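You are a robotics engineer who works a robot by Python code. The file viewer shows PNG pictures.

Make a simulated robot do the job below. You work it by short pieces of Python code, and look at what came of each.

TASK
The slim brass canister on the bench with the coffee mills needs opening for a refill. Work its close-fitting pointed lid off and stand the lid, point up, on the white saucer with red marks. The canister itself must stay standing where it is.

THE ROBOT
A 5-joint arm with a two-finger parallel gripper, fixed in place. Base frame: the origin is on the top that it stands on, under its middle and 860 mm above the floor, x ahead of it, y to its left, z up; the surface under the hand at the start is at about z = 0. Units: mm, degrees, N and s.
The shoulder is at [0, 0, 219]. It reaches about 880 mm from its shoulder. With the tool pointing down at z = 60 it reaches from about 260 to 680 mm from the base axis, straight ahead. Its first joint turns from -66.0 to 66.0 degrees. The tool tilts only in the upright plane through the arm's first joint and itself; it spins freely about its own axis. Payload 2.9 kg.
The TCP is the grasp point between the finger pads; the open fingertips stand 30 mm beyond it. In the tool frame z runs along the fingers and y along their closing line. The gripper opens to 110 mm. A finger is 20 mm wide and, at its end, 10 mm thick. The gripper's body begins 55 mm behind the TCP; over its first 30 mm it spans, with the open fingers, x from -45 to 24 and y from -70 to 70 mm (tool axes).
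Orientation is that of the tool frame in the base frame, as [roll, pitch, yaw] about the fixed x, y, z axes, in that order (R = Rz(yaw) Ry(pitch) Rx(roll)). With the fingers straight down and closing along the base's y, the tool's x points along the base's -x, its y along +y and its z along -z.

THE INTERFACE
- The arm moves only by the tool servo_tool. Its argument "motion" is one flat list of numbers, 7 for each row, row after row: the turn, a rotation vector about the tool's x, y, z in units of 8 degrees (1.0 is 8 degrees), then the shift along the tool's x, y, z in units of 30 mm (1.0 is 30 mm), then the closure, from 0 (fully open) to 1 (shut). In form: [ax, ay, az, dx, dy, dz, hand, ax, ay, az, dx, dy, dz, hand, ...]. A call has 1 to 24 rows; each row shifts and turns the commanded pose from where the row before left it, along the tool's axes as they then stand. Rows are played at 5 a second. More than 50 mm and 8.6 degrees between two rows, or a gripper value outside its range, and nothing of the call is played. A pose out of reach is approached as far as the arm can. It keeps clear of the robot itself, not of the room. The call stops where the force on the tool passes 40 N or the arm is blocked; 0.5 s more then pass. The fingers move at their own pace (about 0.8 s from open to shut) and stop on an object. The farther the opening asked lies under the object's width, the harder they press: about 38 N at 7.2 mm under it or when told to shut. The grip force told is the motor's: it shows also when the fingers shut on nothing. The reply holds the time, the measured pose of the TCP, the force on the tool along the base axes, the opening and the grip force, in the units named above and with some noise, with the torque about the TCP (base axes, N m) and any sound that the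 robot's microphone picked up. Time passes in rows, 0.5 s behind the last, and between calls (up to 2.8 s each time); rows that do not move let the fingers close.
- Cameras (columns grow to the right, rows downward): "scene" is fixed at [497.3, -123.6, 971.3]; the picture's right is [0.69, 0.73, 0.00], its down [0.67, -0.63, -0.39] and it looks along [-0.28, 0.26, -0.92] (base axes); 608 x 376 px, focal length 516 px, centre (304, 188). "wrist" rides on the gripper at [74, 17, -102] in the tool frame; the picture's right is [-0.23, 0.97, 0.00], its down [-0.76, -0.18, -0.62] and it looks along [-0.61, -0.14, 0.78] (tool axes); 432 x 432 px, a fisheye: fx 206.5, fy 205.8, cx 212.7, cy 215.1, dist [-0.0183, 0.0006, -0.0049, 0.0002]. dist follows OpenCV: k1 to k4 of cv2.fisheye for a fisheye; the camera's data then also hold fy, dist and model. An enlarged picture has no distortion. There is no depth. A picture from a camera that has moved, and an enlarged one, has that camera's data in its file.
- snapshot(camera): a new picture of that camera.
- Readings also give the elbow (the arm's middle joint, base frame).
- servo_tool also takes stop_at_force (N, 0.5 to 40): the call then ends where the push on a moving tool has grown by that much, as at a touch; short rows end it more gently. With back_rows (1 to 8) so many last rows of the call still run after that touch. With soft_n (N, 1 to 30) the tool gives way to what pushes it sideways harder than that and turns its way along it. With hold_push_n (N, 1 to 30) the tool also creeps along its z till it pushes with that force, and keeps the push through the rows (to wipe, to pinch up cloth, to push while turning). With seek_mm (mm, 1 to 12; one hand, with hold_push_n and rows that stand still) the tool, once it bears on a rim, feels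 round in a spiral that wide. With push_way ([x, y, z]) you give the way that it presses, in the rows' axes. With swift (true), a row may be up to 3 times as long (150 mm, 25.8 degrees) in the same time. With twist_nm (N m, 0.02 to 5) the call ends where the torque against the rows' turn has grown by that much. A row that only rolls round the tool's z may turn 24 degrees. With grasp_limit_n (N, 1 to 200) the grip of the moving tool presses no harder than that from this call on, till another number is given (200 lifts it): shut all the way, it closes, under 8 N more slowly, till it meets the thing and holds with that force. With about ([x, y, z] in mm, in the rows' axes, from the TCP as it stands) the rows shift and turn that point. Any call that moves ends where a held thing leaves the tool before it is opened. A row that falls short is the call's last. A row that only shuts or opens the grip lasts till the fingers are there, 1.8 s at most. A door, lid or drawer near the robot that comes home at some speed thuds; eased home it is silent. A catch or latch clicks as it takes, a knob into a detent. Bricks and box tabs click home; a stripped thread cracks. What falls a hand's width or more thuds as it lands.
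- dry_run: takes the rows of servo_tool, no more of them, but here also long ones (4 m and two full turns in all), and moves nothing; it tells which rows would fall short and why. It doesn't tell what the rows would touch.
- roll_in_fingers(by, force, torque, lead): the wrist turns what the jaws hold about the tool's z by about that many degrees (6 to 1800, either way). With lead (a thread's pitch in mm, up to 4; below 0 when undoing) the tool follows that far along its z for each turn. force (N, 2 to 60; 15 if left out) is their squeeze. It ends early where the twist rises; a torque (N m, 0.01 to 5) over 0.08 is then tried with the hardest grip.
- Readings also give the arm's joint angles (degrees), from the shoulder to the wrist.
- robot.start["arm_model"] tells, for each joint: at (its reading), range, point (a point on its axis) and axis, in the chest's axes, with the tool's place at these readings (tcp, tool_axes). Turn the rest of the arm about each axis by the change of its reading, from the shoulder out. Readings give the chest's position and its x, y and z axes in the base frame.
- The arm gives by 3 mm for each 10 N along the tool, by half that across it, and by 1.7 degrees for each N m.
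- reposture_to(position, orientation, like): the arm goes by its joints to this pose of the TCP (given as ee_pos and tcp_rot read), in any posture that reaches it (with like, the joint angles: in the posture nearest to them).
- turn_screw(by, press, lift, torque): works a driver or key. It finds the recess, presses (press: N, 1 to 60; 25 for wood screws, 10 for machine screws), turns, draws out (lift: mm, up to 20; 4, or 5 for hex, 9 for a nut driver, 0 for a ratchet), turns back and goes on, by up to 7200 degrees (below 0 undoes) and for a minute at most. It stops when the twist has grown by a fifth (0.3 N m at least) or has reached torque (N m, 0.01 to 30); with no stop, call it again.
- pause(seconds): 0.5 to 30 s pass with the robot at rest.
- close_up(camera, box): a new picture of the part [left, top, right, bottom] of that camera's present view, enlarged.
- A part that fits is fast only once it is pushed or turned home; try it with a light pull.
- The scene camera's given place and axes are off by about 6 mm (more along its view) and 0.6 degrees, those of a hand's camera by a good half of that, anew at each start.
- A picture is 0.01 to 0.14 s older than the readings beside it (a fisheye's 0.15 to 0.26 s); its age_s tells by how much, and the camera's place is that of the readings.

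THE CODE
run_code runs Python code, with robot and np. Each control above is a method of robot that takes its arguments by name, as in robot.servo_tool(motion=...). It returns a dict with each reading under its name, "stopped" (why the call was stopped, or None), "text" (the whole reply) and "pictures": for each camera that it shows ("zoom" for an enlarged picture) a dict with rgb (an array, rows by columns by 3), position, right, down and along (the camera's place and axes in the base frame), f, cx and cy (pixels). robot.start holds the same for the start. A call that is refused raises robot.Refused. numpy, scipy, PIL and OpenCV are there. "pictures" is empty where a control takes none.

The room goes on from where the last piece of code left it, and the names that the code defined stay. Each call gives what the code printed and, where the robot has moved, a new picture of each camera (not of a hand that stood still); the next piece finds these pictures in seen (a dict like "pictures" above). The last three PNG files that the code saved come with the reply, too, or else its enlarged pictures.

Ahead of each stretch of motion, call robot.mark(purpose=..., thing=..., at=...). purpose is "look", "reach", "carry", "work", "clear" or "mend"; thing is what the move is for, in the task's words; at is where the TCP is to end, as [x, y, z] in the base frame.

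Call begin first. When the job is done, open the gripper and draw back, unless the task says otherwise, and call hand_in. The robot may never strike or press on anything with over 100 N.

Request:
begin()

```text
The code runs in /workdir/runs/start0.
time: 0.0
ee_pos: [389.3, 117.8, 387.0]
tcp_rot: [180.0, 0.0, 179.9]
wrist_force: [0.2, 0.0, -0.6]
torque: [-0.02, -0.02, 0.02]
width: 110.3
gripper_force: 0.0
joint angles: [-16.8, 6.6, 0.0, 82.5, 0.0, 90.9, 16.8]
elbow: [64.6, 21.0, 553.9]
chest position: [0.3, -0.1, 219.1]
chest axes: [[1.0, 0.0002, 0.0], [-0.0002, 1.0, 0.0], [0.0, 0.0, 1.0]]
at 0 s; pictures: scene, wrist
```

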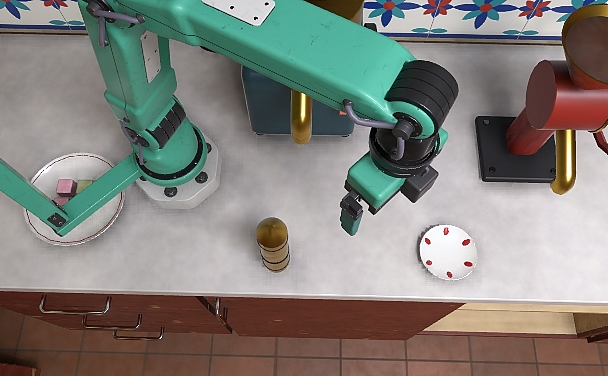

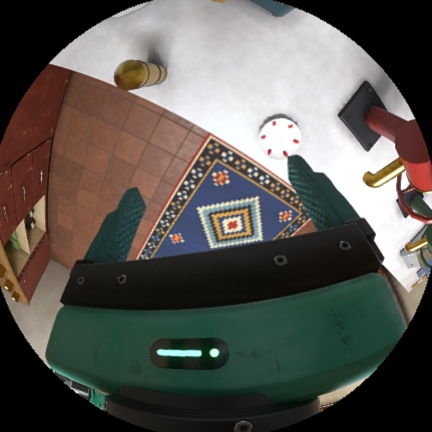

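```python
import json
for k,v in robot.start.items():
    if k!='pictures': print(k, v)
for c,p in robot.start['pictures'].items():
    print(c,{k:v for k,v in p.items() if k!='rgb'})
from PIL import Image
z1=robot.close_up(camera='scene',box=[235,205,315,285])
print(z1['text'])
z2=robot.close_up(camera='wrist',box=[100,35,180,115])
z3=robot.close_up(camera='scene',box=[405,210,495,295])
for i,z in enumerate([z1,z2,z3]):
    p=z['pictures']['zoom']; print({k:v for k,v in p.items() if k!='rgb'}, p['rgb'].shape)
    Image.fromarray(p['rgb']).save(f'z{i}.png')
```

```text
stopped None
text time: 0.0
ee_pos: [389.3, 117.8, 387.0]
tcp_rot: [180.0, 0.0, 179.9]
wrist_force: [0.2, 0.0, -0.6]
torque: [-0.02, -0.02, 0.02]
width: 110.3
gripper_force: 0.0
joint angles: [-16.8, 6.6, 0.0, 82.5, 0.0, 90.9, 16.8]
elbow: [64.6, 21.0, 553.9]
chest position: [0.3, -0.1, 219.1]
chest axes: [[1.0, 0.0002, 0.0], [-0.0002, 1.0, 0.0], [0.0, 0.0, 1.0]]
time 0.0
ee_pos [389.3, 117.8, 387.0]
tcp_rot [180.0, 0.0, 179.9]
wrist_force [0.2, 0.0, -0.6]
torque [-0.02, -0.02, 0.02]
width 110.3
gripper_force 0.0
joint angles [-16.8, 6.6, 0.0, 82.5, 0.0, 90.9, 16.8]
elbow [64.6, 21.0, 553.9]
chest position [0.3, -0.1, 219.1]
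chest axes [[1.0, 0.0002, 0.0], [-0.0002, 1.0, 0.0], [0.0, 0.0, 1.0]]
arm_model {'at': [-16.8, 6.61, 0.0, 82.48, 0.0, 90.9, 16.78], 'range': [[-64.0, 64.0], [-84.0, 118.0], [0.0, 0.0], [2.0, 147.0], [0.0, 0.0], [-107.0, 124.0], [-172.0, 172.0]], 'point': [[0.0, 0.0, -119.0], [0.0, 0.0, 0.0], [11.2, 3.4, 101.3], [65.2, 19.7, 334.4], [168.9, 51.0, 365.2], [390.2, 117.8, 368.8], [390.2, 117.8, 302.8]], 'axis': [[0.0, 0.0, -1.0], [-0.2891, 0.9573, 0.0], [0.0, 0.0, 0.0], [-0.2891, 0.9573, 0.0], [0.0, 0.0, 0.0], [-0.2891, 0.9573, 0.0], [0.0, 0.0, -1.0]], 'slides': [False, False, False, False, False, False, False], 'tcp': [390.2, 117.8, 167.8], 'tool_axes': [[-1.0, -0.0004, 0.0], [-0.0004, 1.0, 0.0], [0.0, 0.0, -1.0]]}
scene {'position': array([ 497.3, -123.6,  971.3]), 'right': array([0.6862, 0.7274, 0.    ]), 'down': array([ 0.6712, -0.6331, -0.3856]), 'along': array([-0.2805,  0.2646, -0.9227]), 'f': 516.5, 'cx': 304.0, 'cy': 188.0, 'age_s': 0.095}
wrist {'position': array([315.3, 135.6, 488.9]), 'right': array([ 2.266e-01,  9.740e-01, -2.000e-04]), 'down': array([ 0.7628, -0.1773,  0.6218]), 'along': array([ 0.6056, -0.141 , -0.7831]), 'f': 206.5, 'cx': 212.7, 'cy': 215.1, 'fy': 205.8, 'dist': array([-0.0183,  0.0006, -0.0049,  0.0002]), 'model': 'fisheye', 'age_s': 0.23}
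4.70 times; it has an f, cx and cy of its own
{'position': array([ 497.3, -123.6,  971.3]), 'right': array([0.6862, 0.7274, 0.    ]), 'down': array([ 0.6712, -0.6331, -0.3856]), 'along': array([-0.2805,  0.2646, -0.9227]), 'f': 2427.7, 'cx': 440.3, 'cy': -79.9, 'age_s': 0.095} (376, 608, 3)
{'position': array([315.3, 135.6, 488.9]), 'right': array([ 2.266e-01,  9.740e-01, -2.000e-04]), 'down': array([ 0.7628, -0.1773,  0.6218]), 'along': array([ 0.6056, -0.141 , -0.7831]), 'f': 443.2, 'cx': 463.4, 'cy': 669.8, 'age_s': 0.23} (432, 432, 3)
{'position': array([ 497.3, -123.6,  971.3]), 'right': array([0.6862, 0.7274, 0.    ]), 'down': array([ 0.6712, -0.6331, -0.3856]), 'along': array([-0.2805,  0.2646, -0.9227]), 'f': 2284.9, 'cx': -341.8, 'cy': -97.3, 'age_s': 0.095} (376, 608, 3)
at 0 s; pictures: z0.png, z1.png, z2.png
```

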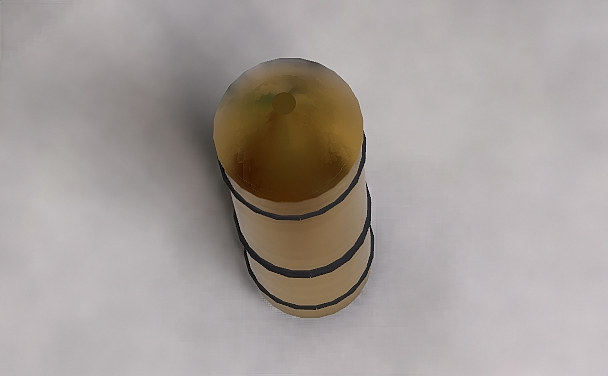

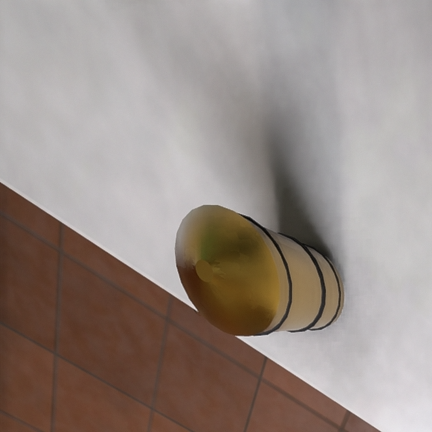

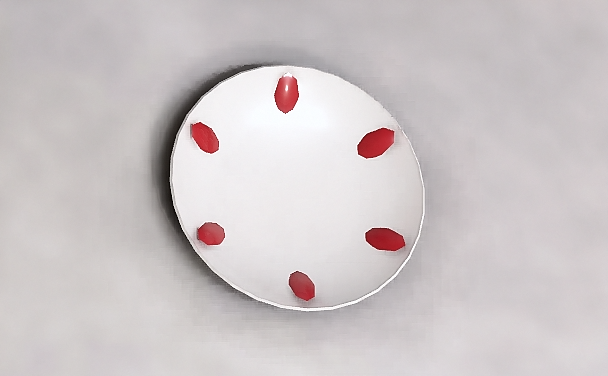

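```python
Z1=z1['pictures']['zoom'];Z2=z2['pictures']['zoom'];Z3=z3['pictures']['zoom']
def ray(p,u,v):
    if p.get('model')=='fisheye':
        import cv2
        K=np.array([[p['f'],0,p['cx']],[0,p['fy'],p['cy']],[0,0,1]])
        x,y=cv2.fisheye.undistortPoints(np.array([[[u,v]]],float),K,np.array(p['dist']))[0,0]
    else:
        x,y=(u-p['cx'])/p['f'],(v-p['cy'])/p['f']
    d=p['right']*x+p['down']*y+p['along']
    return np.array(p['position']),d/np.linalg.norm(d)
def proj(p,X):
    X=np.atleast_2d(X)-p['position']
    c=np.stack([X@p['right'],X@p['down'],X@p['along']],1)
    if p.get('model')=='fisheye':
        r=np.hypot(c[:,0],c[:,1]);th=np.arctan2(r,c[:,2]);k=p['dist']
        td=th*(1+k[0]*th**2+k[1]*th**4+k[2]*th**6+k[3]*th**8)
        return np.stack([p['f']*td*c[:,0]/r+p['cx'],p['fy']*td*c[:,1]/r+p['cy']],1)
    return np.stack([p['f']*c[:,0]/c[:,2]+p['cx'],p['f']*c[:,1]/c[:,2]+p['cy']],1)
def tri(rs):
    A=np.zeros((3,3));b=np.zeros(3)
    for o,d in rs:
        M=np.eye(3)-np.outer(d,d);A+=M;b+=M@o
    X=np.linalg.solve(A,b)
    return X,[np.linalg.norm(np.cross(X-o,d)) for o,d in rs]
def onz(p,u,v,z):
    o,d=ray(p,u,v);return o+d*(z-o[2])/d[2]
print(tri([ray(Z1,284,102),ray(Z2,204,268)]))
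print('saucer',onz(Z3,297,188,10), onz(Z3,170,180,15),onz(Z3,425,200,15))
W=robot.start['pictures']['wrist']
print(tri([ray(Z3,297,188),ray(W,279,138)]))
z4=robot.close_up(camera='wrist',box=[245,105,315,175])
z5=robot.close_up(camera='scene',box=[243,213,303,277])
z6=robot.close_up(camera='wrist',box=[108,45,172,105])
for i,z in enumerate([z4,z5,z6]):
    p=z['pictures']['zoom']; print({k:v for k,v in p.items() if k in('f','cx','cy')}, p['rgb'].shape)
    im=Image.fromarray(p['rgb']); im.resize((im.width*2,im.height*2),Image.LANCZOS).save(f'z{i}.png')
```

```text
(array([269.94238224,  15.34185767, 192.58427469]), [np.float64(2.7673001186849624), np.float64(2.7673001186850588)])
saucer [492.49996325 261.48711307  10.        ] [452.57884212 222.32388719  15.        ] [533.78595122 295.47319847  15.        ]
(array([492.22925418, 266.46342551,  -3.98147512]), [np.float64(0.6139136955031114), np.float64(0.6139136955031252)])
{'f': 925.0, 'cx': -143.3, 'cy': 615.9} (432, 432, 3)
{'f': 3034.6, 'cx': 486.1, 'cy': -146.9} (376, 608, 3)
{'f': 621.0, 'cx': 533.3, 'cy': 808.5} (432, 432, 3)
at 0 s; pictures: z0.png, z1.png, z2.png
```

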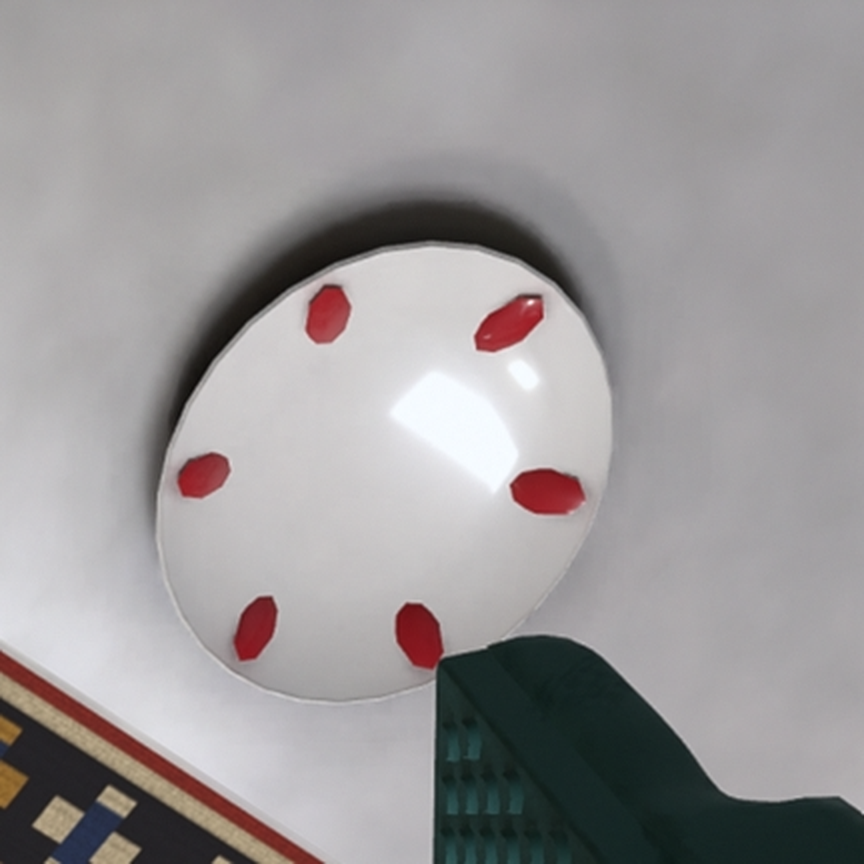

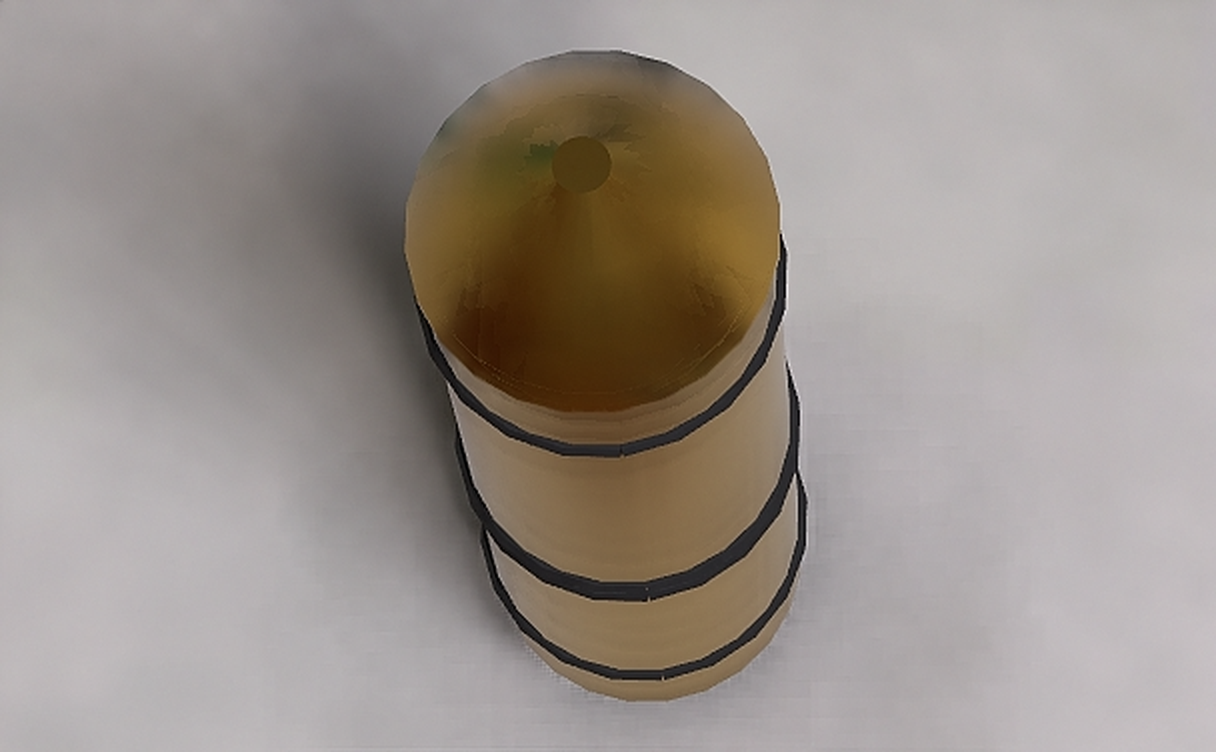

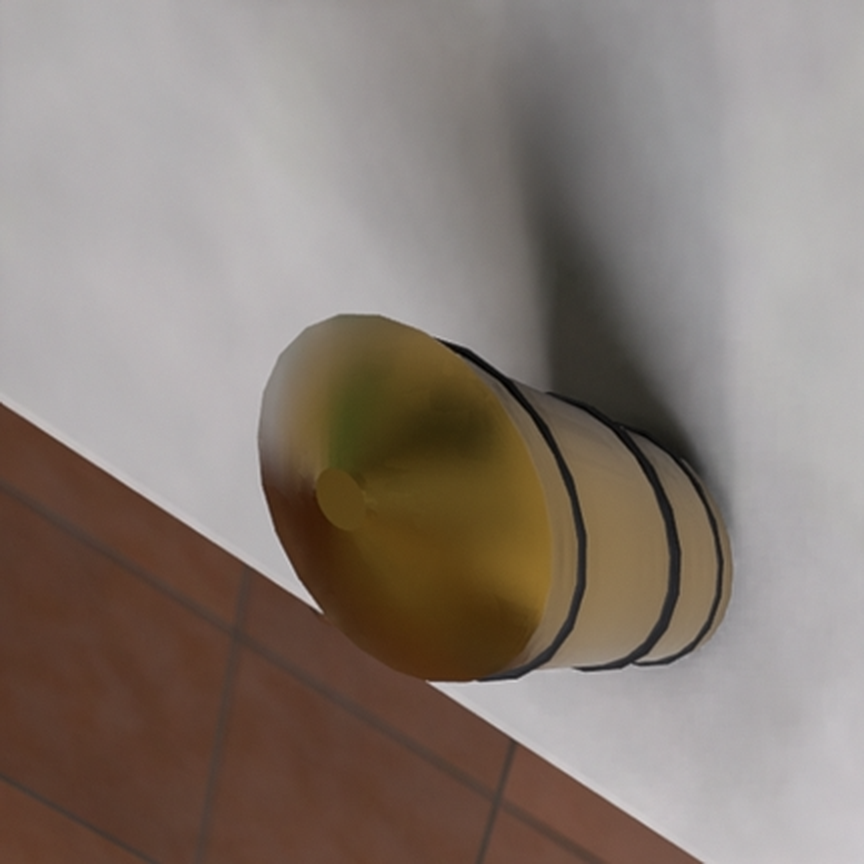

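```python
from scipy.optimize import least_squares
Z4,Z5,Z6=[z['pictures']['zoom'] for z in (z4,z5,z6)]
def h(pts): return (np.array(pts,float)+0.5)/2-0.5
obs={'s':(Z5,{'tip':h([(552,165),(611,165),(581,137),(581,193)]),
 'lidb':h([(440,345),(470,376),(512,399),(556,409),(605,411),(655,403),(700,381),(740,343),(765,305)]),
 'lidt':h([(406,222),(415,173),(438,127),(476,89),(522,62),(573,50),(624,51),(672,65),(720,94),(753,132),(773,176)]),
 'r1':h([(445,373),(490,416),(530,439),(575,450),(622,451),(668,441),(710,418),(745,386),(770,345)]),
 'r2':h([(482,512),(520,558),(560,580),(602,591),(648,592),(690,582),(730,560),(765,526),(786,485)]),
 'r3':h([(500,600),(540,645),(580,666),(620,675),(663,675),(703,665),(742,644),(773,613),(793,577)]),
 'bot':h([(560,677),(600,695),(640,701),(675,701),(715,691),(755,667),(780,636)])}),
 'w':(Z6,{'tip':h([(316,492),(335,467),(366,507),(349,531)]),
 'lidb':h([(470,363),(505,407),(531,456),(546,503),(552,552),(547,604),(530,645)]),
 'lidt':h([(382,316),(340,315),(303,331),(274,365),(260,410),(260,465),(272,520),(297,575),(333,626),(377,662),(425,680)]),
 'r1':h([(470,353),(510,384),(545,430),(570,482),(581,535),(582,582),(572,625),(548,657)]),
 'r2':h([(590,407),(622,432),(650,472),(668,515),(675,560),(672,600),(658,635),(632,658)]),
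 'r3':h([(680,460),(702,492),(716,528),(721,562),(719,598),(707,630),(688,652)]),
 'bot':h([(715,497),(728,530),(733,565),(729,600),(718,628)])})}
th=np.linspace(0,2*np.pi,720)
def cres(p,c,r,z,pts):
    P=proj(p,np.stack([c[0]+r*np.cos(th),c[1]+r*np.sin(th),np.full_like(th,z)],1))
    Q=np.array([onz(p,u,v,z) for u,v in pts])
    return np.hypot(Q[:,0]-c[0],Q[:,1]-c[1])-r
for k,(p,o) in obs.items():
    def f(x):
        c=x[:2];rb,rl,rr,rt=x[2:6];zt,zlt,zlb,za,zb,zc=x[6:]
        return np.concatenate([cres(p,c,rt,zt,o['tip']),cres(p,c,rl,zlt,o['lidt']),cres(p,c,rl,zlb,o['lidb']),cres(p,c,rr,za,o['r1']),cres(p,c,rr,zb,o['r2']),cres(p,c,rr,zc,o['r3']),cres(p,c,rb,0,o['bot']),[(rr-rb-0.7)*1]])
    s=least_squares(f,[270,15,25,26,26,4,190,160,150,130,70,20])
    print(k,s.x.round(1),np.std(s.fun))
# saucer marks
ms=[(287,94),(376,142),(385,239),(302,286),(210,234),(205,137)]
mw=h([(509,323),(547,492),(419,635),(256,628),(204,475),(328,314)])
M=[]
for a,b in zip(ms,mw):
    X,e=tri([ray(Z3,*a),ray(Z4,*b)]);print(X.round(1),e);M.append(X)
print(np.mean(M,0))
```

```text
s [275.1  14.   25.5  25.9  26.2   3.9 199.8 172.9 170.5 152.   74.1  21. ] 0.23264626577749986
w [269.1  16.8  25.8  26.4  26.5   4.1 199.  171.5 169.8 150.5  73.3  19.1] 0.1926475620666479
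[4.617e+02 2.972e+02 4.000e-01] [np.float64(2.0355600984172733), np.float64(2.0355600984172835)]
[503.  306.3   5.7] [np.float64(1.8241306840706377), np.float64(1.8241306840706217)]
[533.8 275.4   5.1] [np.float64(1.5643379812822757), np.float64(1.5643379812823062)]
[522.7 233.9   3.5] [np.float64(1.357278245615972), np.float64(1.357278245615917)]
[480.6 223.3   1.1] [np.float64(1.524580902990604), np.float64(1.524580902990553)]
[ 4.499e+02  2.552e+02 -1.000e-01] [np.float64(1.5224120832140426), np.float64(1.5224120832139927)]
[491.97508762 265.2135711    2.62631634]
at 0 s; pictures: none, as the robot has not moved
```

```python
import cv2
def avg(cam,box,n=6):
    zs=[robot.close_up(camera=cam,box=box)['pictures']['zoom'] for i in range(n)]
    p=dict(zs[0]);p['rgb']=np.mean([z['rgb'].astype(float) for z in zs],0);return p
def show(p,name,crop=None,s=3,clahe=True):
    a=np.clip(p['rgb'],0,255).astype(np.uint8)
    if crop: a=a[crop[1]:crop[3],crop[0]:crop[2]]
    a=cv2.resize(a,None,fx=s,fy=s,interpolation=cv2.INTER_CUBIC)
    if clahe:
        l=cv2.cvtColor(a,cv2.COLOR_RGB2LAB);l[...,0]=cv2.createCLAHE(4,(4,4)).apply(l[...,0]);a=cv2.cvtColor(l,cv2.COLOR_LAB2RGB)
    Image.fromarray(a).save(name)
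A=avg('scene',[243,213,303,275]);B=avg('wrist',[110,50,170,100])
show(A,'z0.png',[170,10,440,370]);show(B,'z1.png',[100,120,400,380])
```

```text
at 0 s; pictures: z0.png, z1.png
```

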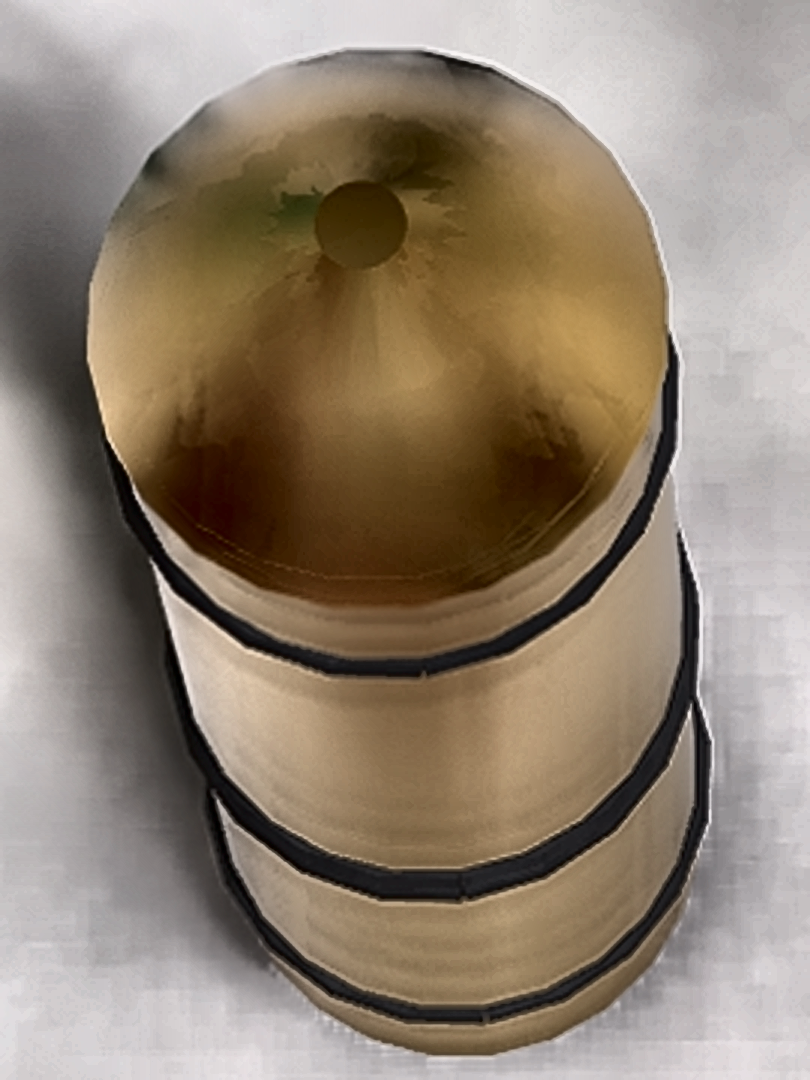

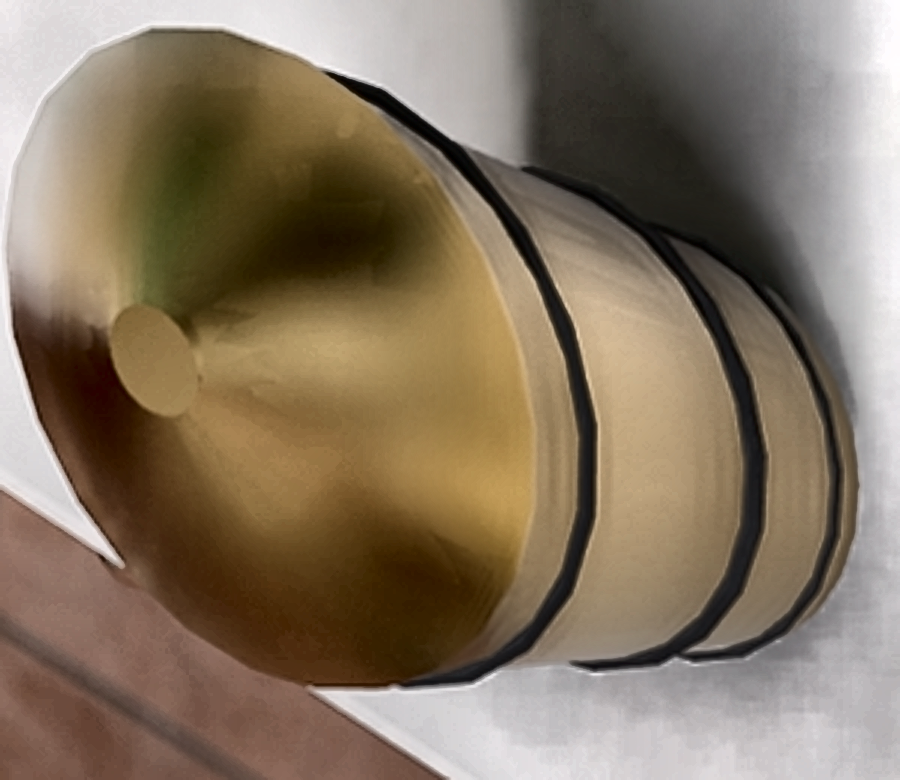

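```python
from scipy.spatial.transform import Rotation as Rot
def Rof(r): return Rot.from_euler('xyz',r['tcp_rot'],degrees=True).as_matrix()
def Rdown(yaw): return Rot.from_euler('xyz',[180,0,180+yaw],degrees=True).as_matrix()
def rows_from(p0,R0,poses):
    out=[];p=np.array(p0,float);R=R0
    for q,Q,g in poses:
        rv=Rot.from_matrix(R.T@Q).as_rotvec(degrees=True)/8
        d=R.T@(np.array(q)-p)/30
        out+=list(rv)+list(d)+[float(np.clip(g,0,1))];p=np.array(q,float);R=Q
    return [float(x) for x in out]
def ease(n):
    t=np.arange(1,n+1)/n;return (1-np.cos(np.pi*t))/2
def line(p0,R0,g0,p1,R1,g1,n,smooth=True):
    rv=Rot.from_matrix(R0.T@R1).as_rotvec()
    S=ease(n) if smooth else np.arange(1,n+1)/n
    return [(np.array(p0)+(np.array(p1)-np.array(p0))*s,R0@Rot.from_rotvec(rv*s).as_matrix(),g0+(g1-g0)*s) for s in S]
G=lambda w:1-w/110
st=robot.start
P0=np.array(st['ee_pos']);R0=Rof(st)
P1=np.array([271,16,243.]);R1=Rdown(-30)
m=rows_from(P0,R0,line(P0,R0,0,P1,R1,G(76),9))
d=robot.dry_run(motion=m+rows_from(P1,R1,line(P1,R1,G(76),[271,16,183],R1,G(76),3)))
print(d['text'])
```

```text
every row is in reach
at 0 s; pictures: scene, wrist
```

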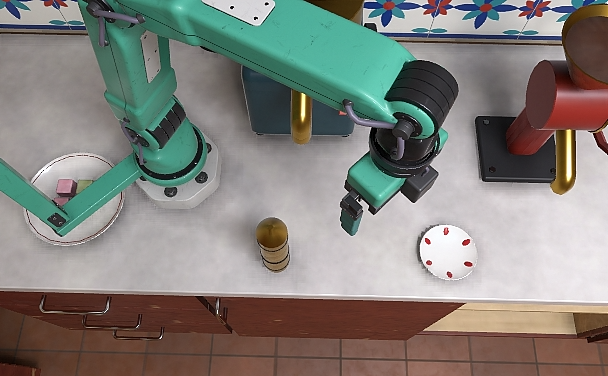

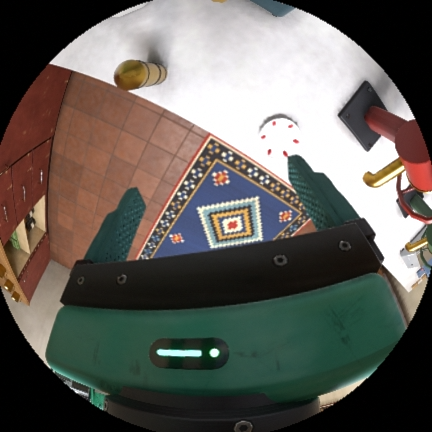

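```python
S=seen['scene'];W=seen['wrist']
print(tri([ray(S,301,141),ray(W,219,1)]))
print(tri([ray(S,560,189),ray(W,367,179)]))
for z in (0,100,150,200,300): print(z,onz(S,301,141,z).round(),onz(S,560,189,z).round(),onz(S,528,100,z).round())
a=robot.close_up(camera='scene',box=[220,0,400,150]);b=robot.close_up(camera='wrist',box=[170,0,300,60]);c=robot.close_up(camera='wrist',box=[320,60,432,240])
```

```text
(array([167.02061623, 180.49067945, 122.35815351]), [np.float64(0.21355214444889), np.float64(0.2135521444488525)])
(array([550.28894689, 431.55003875, 155.36432363]), [np.float64(3.353072661035656), np.float64(3.3530726610355877)])
0 [119. 224.   0.] [561. 533.   0.] [387. 656.   0.]
100 [158. 189. 100.] [555. 465. 100.] [398. 576. 100.]
150 [178. 171. 150.] [551. 431. 150.] [404. 536. 150.]
200 [197. 153. 200.] [548. 398. 200.] [410. 496. 200.]
300 [236. 117. 300.] [542. 330. 300.] [421. 415. 300.]
at 0 s; pictures: 022_zoom.png, 023_zoom.png, 024_zoom.png
```

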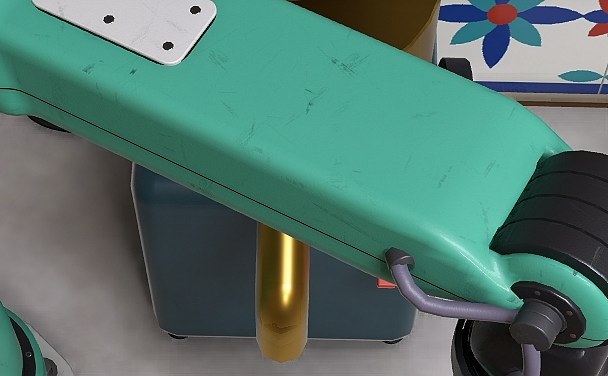

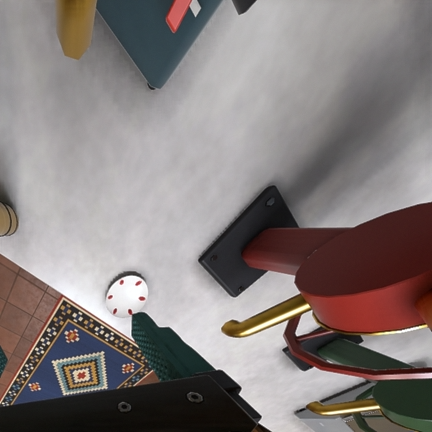

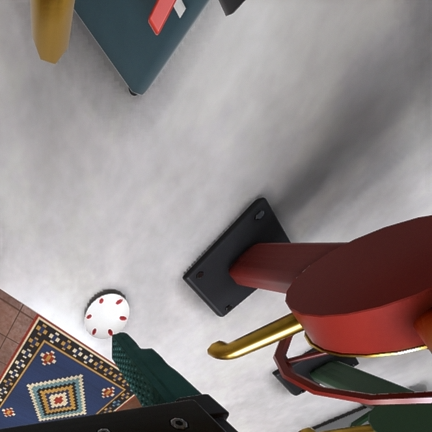

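```python
robot.mark(purpose='reach',thing='pointed lid of the brass canister',at=[271,16,243])
r=robot.servo_tool(motion=m);print(r['text'])
W=robot.snapshot(camera='wrist')['pictures']['wrist']
c=proj(W,[271,16,150])[0];print(c)
B=avg('wrist',[int(c[0]-50),int(c[1]-50),int(c[0]+50),int(c[1]+50)],4)
show(B,'z0.png',None,2,False);show(B,'z1.png',None,2,True)
print({k:v for k,v in B.items() if k!='rgb'})
```

```text
time: 2.4
ee_pos: [272.1, 14.9, 241.1]
tcp_rot: [-179.8, -0.2, 150.0]
wrist_force: [0.1, -0.3, -0.3]
torque: [0.0, -0.01, 0.01]
width: 77.1
gripper_force: 0.1
joint angles: [-3.2, -13.0, 0.0, 127.4, 0.0, 65.9, 33.2]
elbow: [-48.4, -3.7, 557.4]
joints allow a turn about the tool's z of: [130.0, -200.0]
chest position: [0.3, -0.1, 219.1]
chest axes: [[1.0, 0.0, 0.0], [0.0, 1.0, 0.0], [0.0, 0.0, 1.0]]
[213.19046713 152.71493915]
{'position': array([216.9,  67.3, 343.8]), 'right': array([ 0.6845,  0.729 , -0.0044]), 'down': array([ 0.5729, -0.5342,  0.6217]), 'along': array([ 0.4508, -0.428 , -0.7833]), 'f': 760.0, 'cx': 214.6, 'cy': 480.4, 'age_s': 0.229}
at 2 s; pictures: scene, wrist, z0.png, z1.png
```

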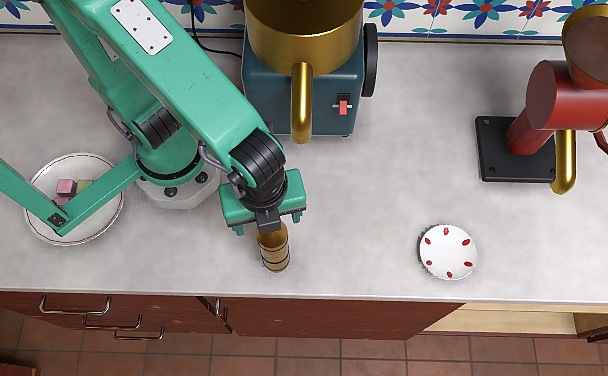

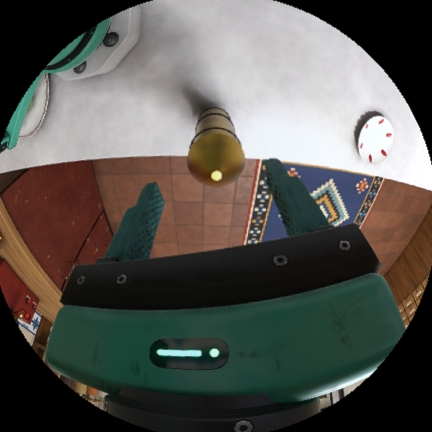

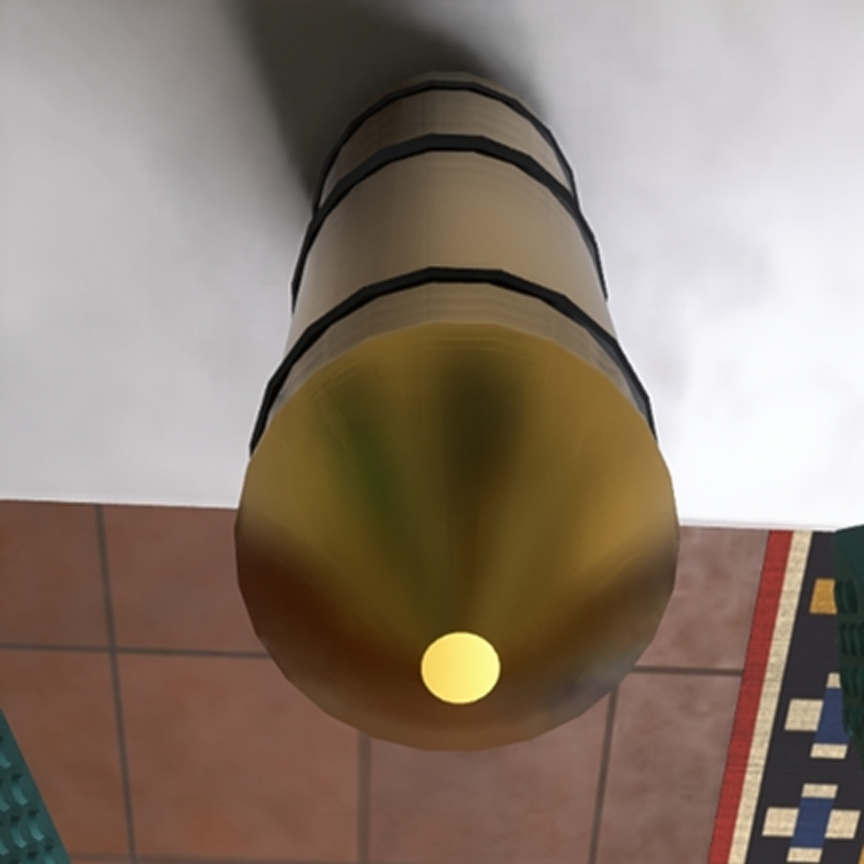

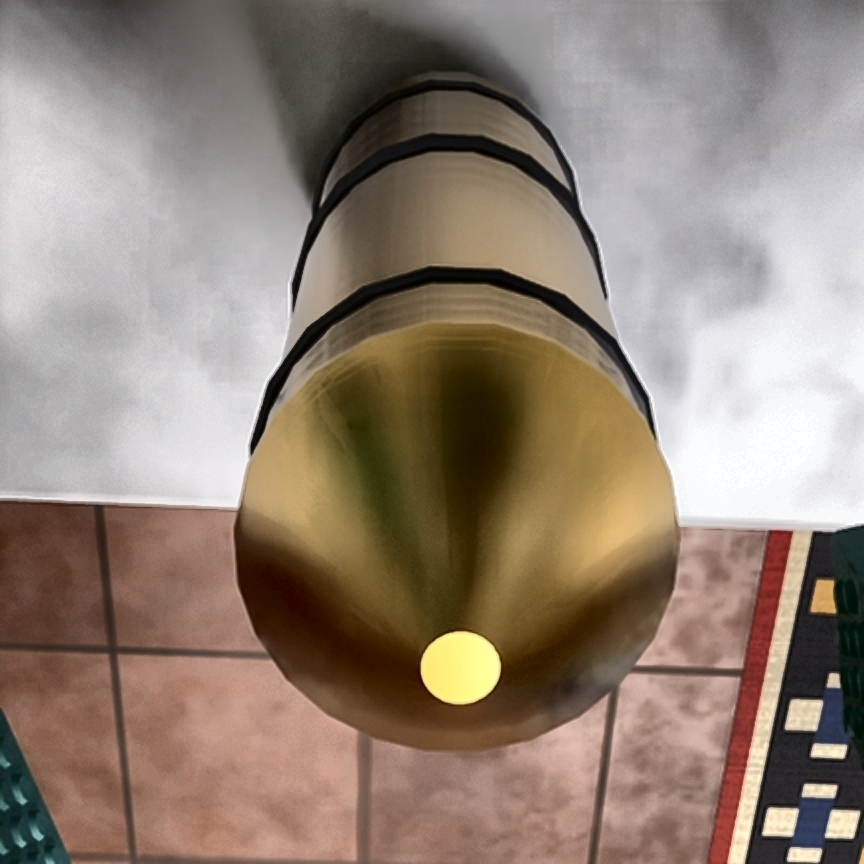

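```python
B1=B
obs['w2']=(B1,{'tip':h([(421,668),(500,668),(461,631),(461,704)]),
 'lidb':h([(281,405),(322,363),(373,336),(428,323),(487,324),(543,339),(593,370),(636,413)]),
 'lidt':h([(238,570),(253,626),(288,678),(336,719),(396,744),(459,751),(523,741),(581,714),(629,673),(663,621),(679,563)]),
 'r1':h([(275,386),(303,342),(341,309),(386,287),(436,274),(500,277),(548,296),(590,324),(622,366)]),
 'r2':h([(318,215),(354,177),(392,153),(436,142),(484,143),(520,158),(553,183),(578,215)]),
 'r3':h([(335,152),(362,119),(395,97),(432,86),(472,87),(505,101),(535,123),(560,158)]),
 'bot':h([(400,82),(425,73),(455,71),(480,76)])})
for k,(p,o) in obs.items():
    def f(x):
        c=x[:2];rb,rl,rr,rt=x[2:6];zt,zlt,zlb,za,zb,zc=x[6:]
        return np.concatenate([cres(p,c,rt,zt,o['tip']),cres(p,c,rl,zlt,o['lidt']),cres(p,c,rl,zlb,o['lidb']),cres(p,c,rr,za,o['r1']),cres(p,c,rr,zb,o['r2']),cres(p,c,rr,zc,o['r3']),cres(p,c,rb,0,o['bot']),[(rr-rb-0.7)*1]])
    s=least_squares(f,[270,15,25,26,26,4,190,160,150,130,70,20])
    print(k,s.x.round(1),np.std(s.fun))
print(tri([ray(B1,*h([460.5,667.5])),ray(Z6,*h([341,499]))]))
print(tri([ray(B1,*h([460.5,667.5])),ray(Z5,*h([581,165]))]))
C1=avg('wrist',[185,115,245,175],6);show(C1,'z0.png',None,2,True)
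C2=avg('scene',[245,215,305,275],6);show(C2,'z1.png',[150,0,450,376],3,False)
print(C1['f'])
```

```text
s [275.1  14.   25.5  25.9  26.2   3.9 199.8 172.9 170.5 152.   74.1  21. ] 0.23264626577749986
w [269.1  16.8  25.8  26.4  26.5   4.1 199.  171.5 169.8 150.5  73.3  19.1] 0.1926475620666479
w2 [272.   18.6  24.8  25.8  25.5   4.1 202.7 175.7 173.  152.5  73.   21.7] 0.20119474043553906
(array([270.44207821,  20.26690417, 207.22379865]), [np.float64(0.17100481349978264), np.float64(0.17100481349978658)])
(array([274.45484972,  15.61465781, 195.4024183 ]), [np.float64(0.9649611460025471), np.float64(0.9649611460025199)])
1273.9
at 2 s; pictures: z0.png, z1.png
```

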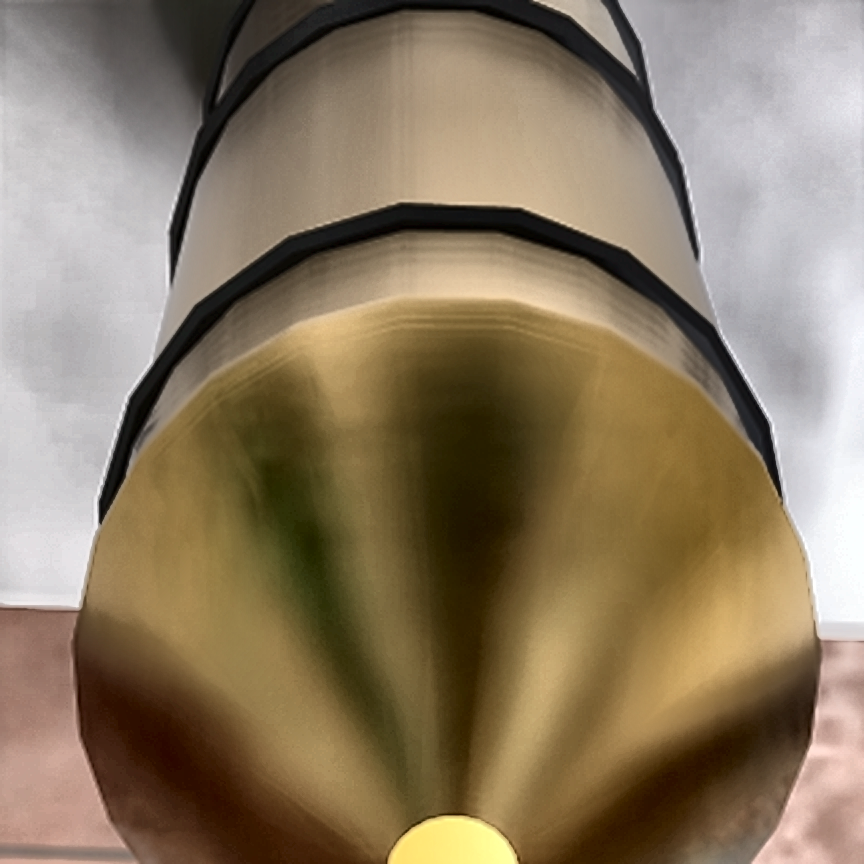

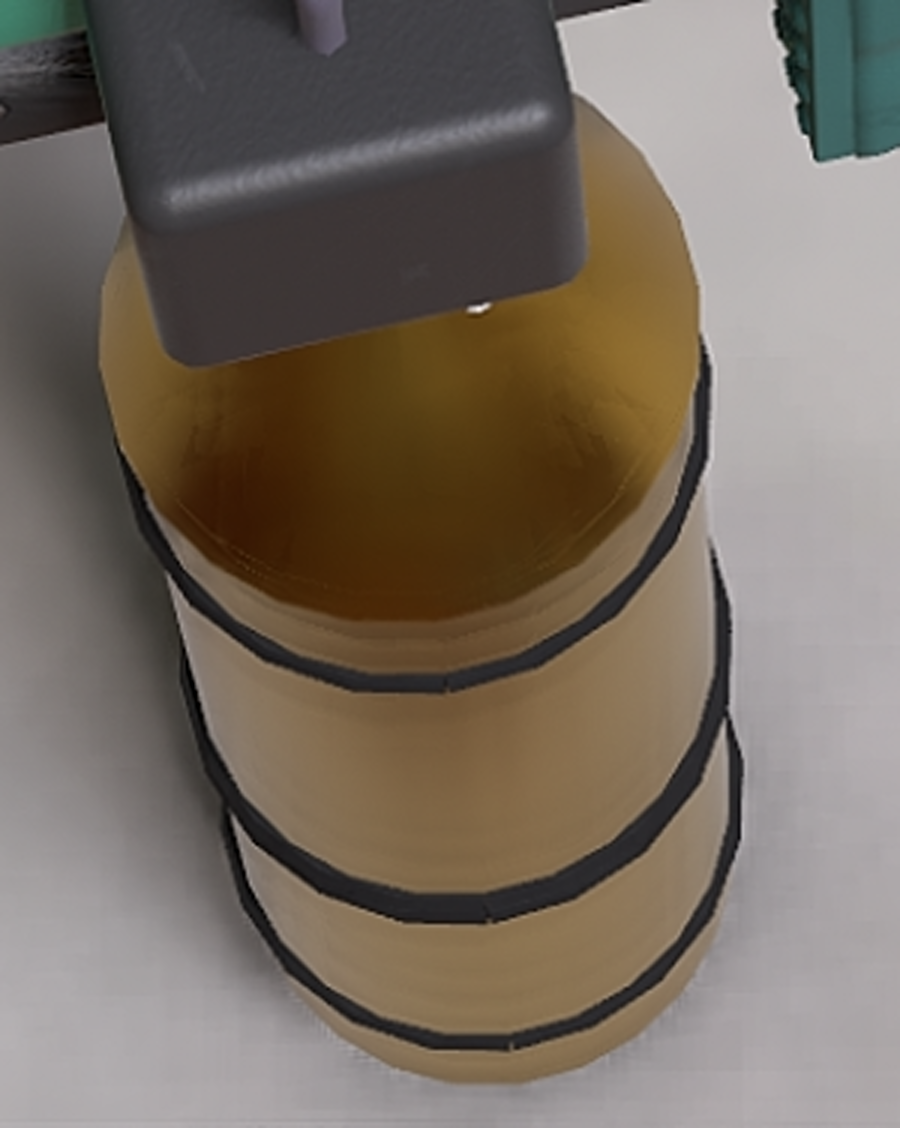

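```python
FL=avg('wrist',[125,170,175,220],4);FR=avg('wrist',[250,145,300,195],4)
show(FL,'z0.png',None,2,True);show(FR,'z1.png',None,2,True)
SF=avg('scene',[220,185,320,247],4);show(SF,'z2.png',None,2,False)
for i in range(4):
    s=robot.snapshot(camera='wrist');print(s['text'],{k:v for k,v in s['pictures']['wrist'].items() if k in('position','along','right')})
```

```text
taken {'position': array([216.9,  67.3, 343.8]), 'right': array([ 0.6845,  0.729 , -0.0044]), 'along': array([ 0.4508, -0.428 , -0.7833])}
taken {'position': array([216.9,  67.3, 343.8]), 'right': array([ 0.6845,  0.729 , -0.0044]), 'along': array([ 0.4508, -0.428 , -0.7833])}
taken {'position': array([216.9,  67.3, 343.8]), 'right': array([ 0.6845,  0.729 , -0.0044]), 'along': array([ 0.4508, -0.428 , -0.7833])}
taken {'position': array([216.9,  67.3, 343.8]), 'right': array([ 0.6845,  0.729 , -0.0044]), 'along': array([ 0.4508, -0.428 , -0.7833])}
at 2 s; pictures: z0.png, z1.png, z2.png
```

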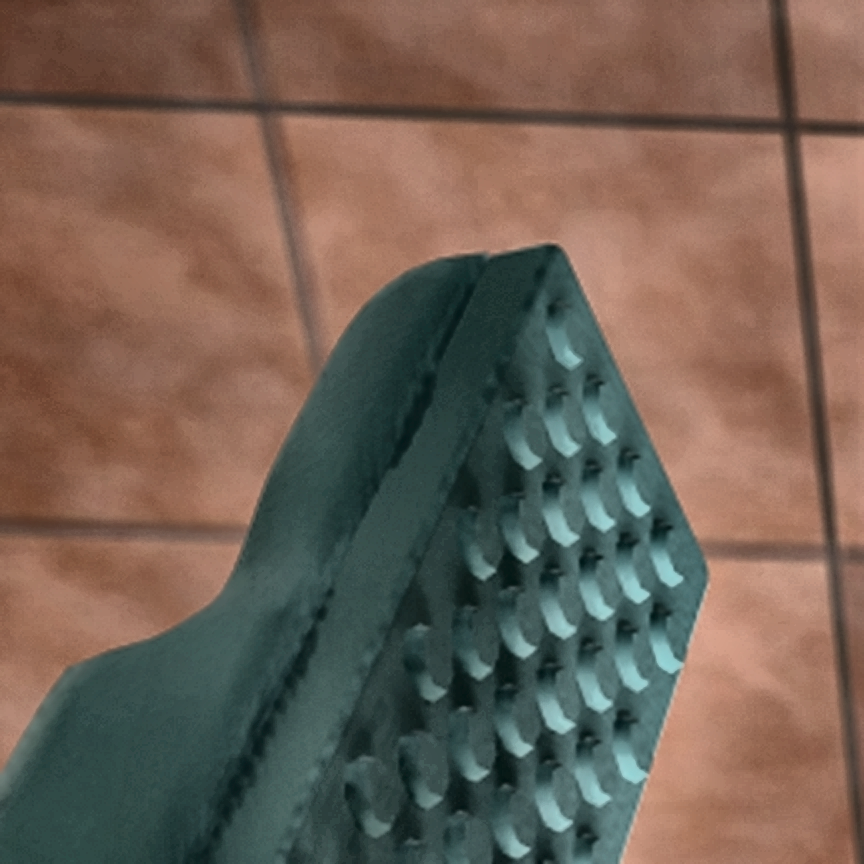

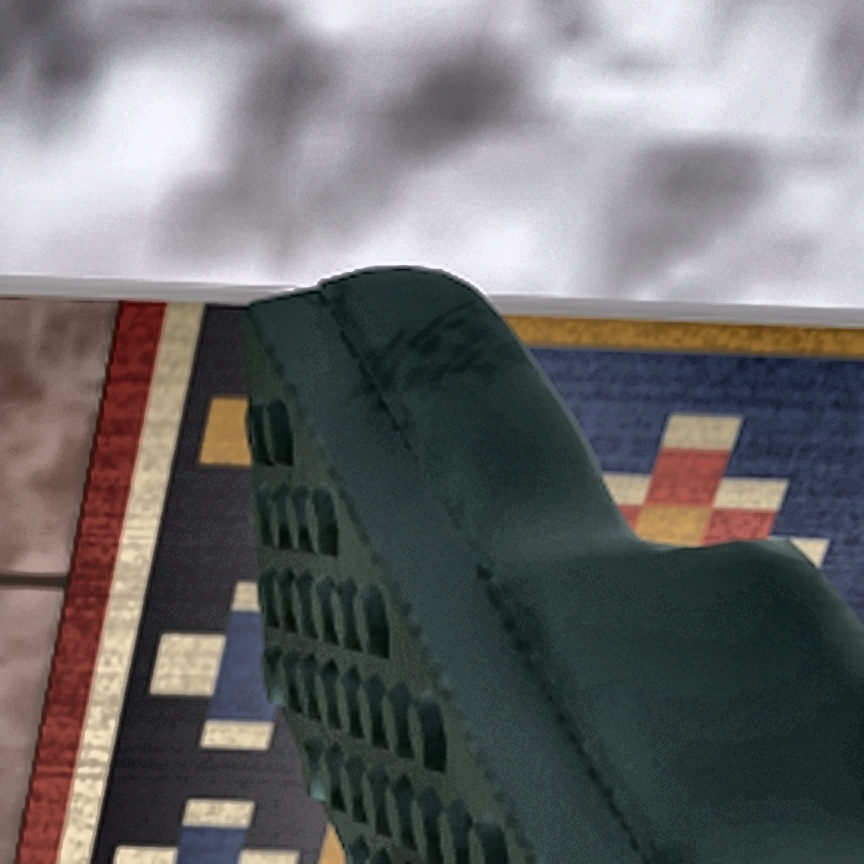

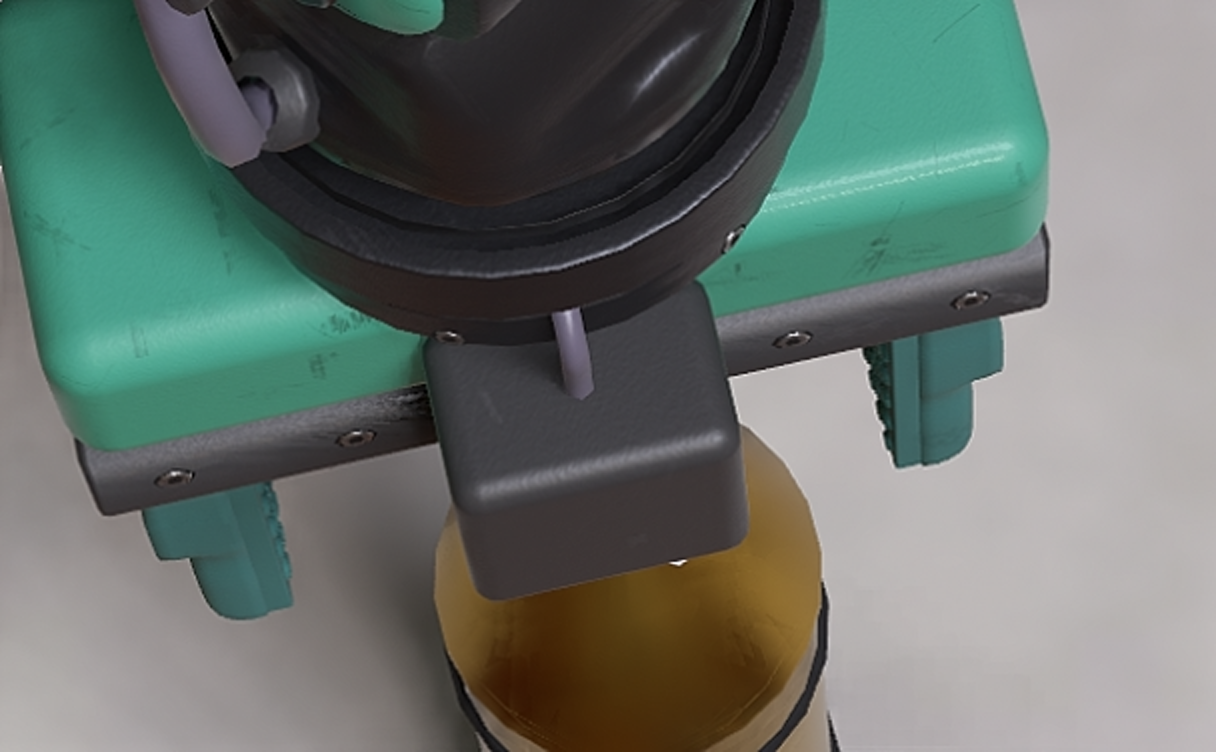

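```python
SA2=avg('wrist',[350,110,400,168],3);show(SA2,'z0.png',None,2,False)
def redblobs(p):
    a=p['rgb'].astype(float);mk=((a[...,0]-a[...,1]>45)&(a[...,0]-a[...,2]>45)).astype(np.uint8)
    n,l,s,c=cv2.connectedComponentsWithStats(mk);return [(c[i].round(1),s[i,4]) for i in range(1,n) if s[i,4]>60]
print(redblobs(SA2));print(redblobs(Z3));print(redblobs(Z4))
print(proj(SA2,np.array(M)))
```

```text
[(array([230.1, 161.8]), np.int32(620)), (array([124.1, 208. ]), np.int32(203)), (array([263.5, 217. ]), np.int32(766)), (array([ 70.6, 298.1]), np.int32(191)), (array([200.6, 304.3]), np.int32(702)), (array([110.6, 339.6]), np.int32(420)), (array([176.5, 418. ]), np.int32(254)), (array([ 63. , 427.2]), np.int32(115))]
[(array([286.2,  93.7]), np.int32(699)), (array([204.5, 137.4]), np.int32(618)), (array([375.6, 142.7]), np.int32(821)), (array([210.8, 233.8]), np.int32(504)), (array([384.8, 239.2]), np.int32(724)), (array([301.8, 286. ]), np.int32(548))]
[(array([163.3, 157.2]), np.int32(475)), (array([254., 162.]), np.int32(615)), (array([101. , 237.7]), np.int32(413)), (array([273.2, 245.7]), np.int32(653)), (array([127.2, 314.2]), np.int32(469)), (array([209.1, 317.7]), np.int32(582)), (array([ 76.1, 380.2]), np.int32(1509))]
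[[213.79619472 155.08092717]
 [256.04878879 211.17970137]
 [192.40684005 298.33709967]
 [102.40500534 333.30771301]
 [ 60.99448355 290.5727478 ]
 [111.38908698 201.14387349]]
at 2 s; pictures: z0.png
```

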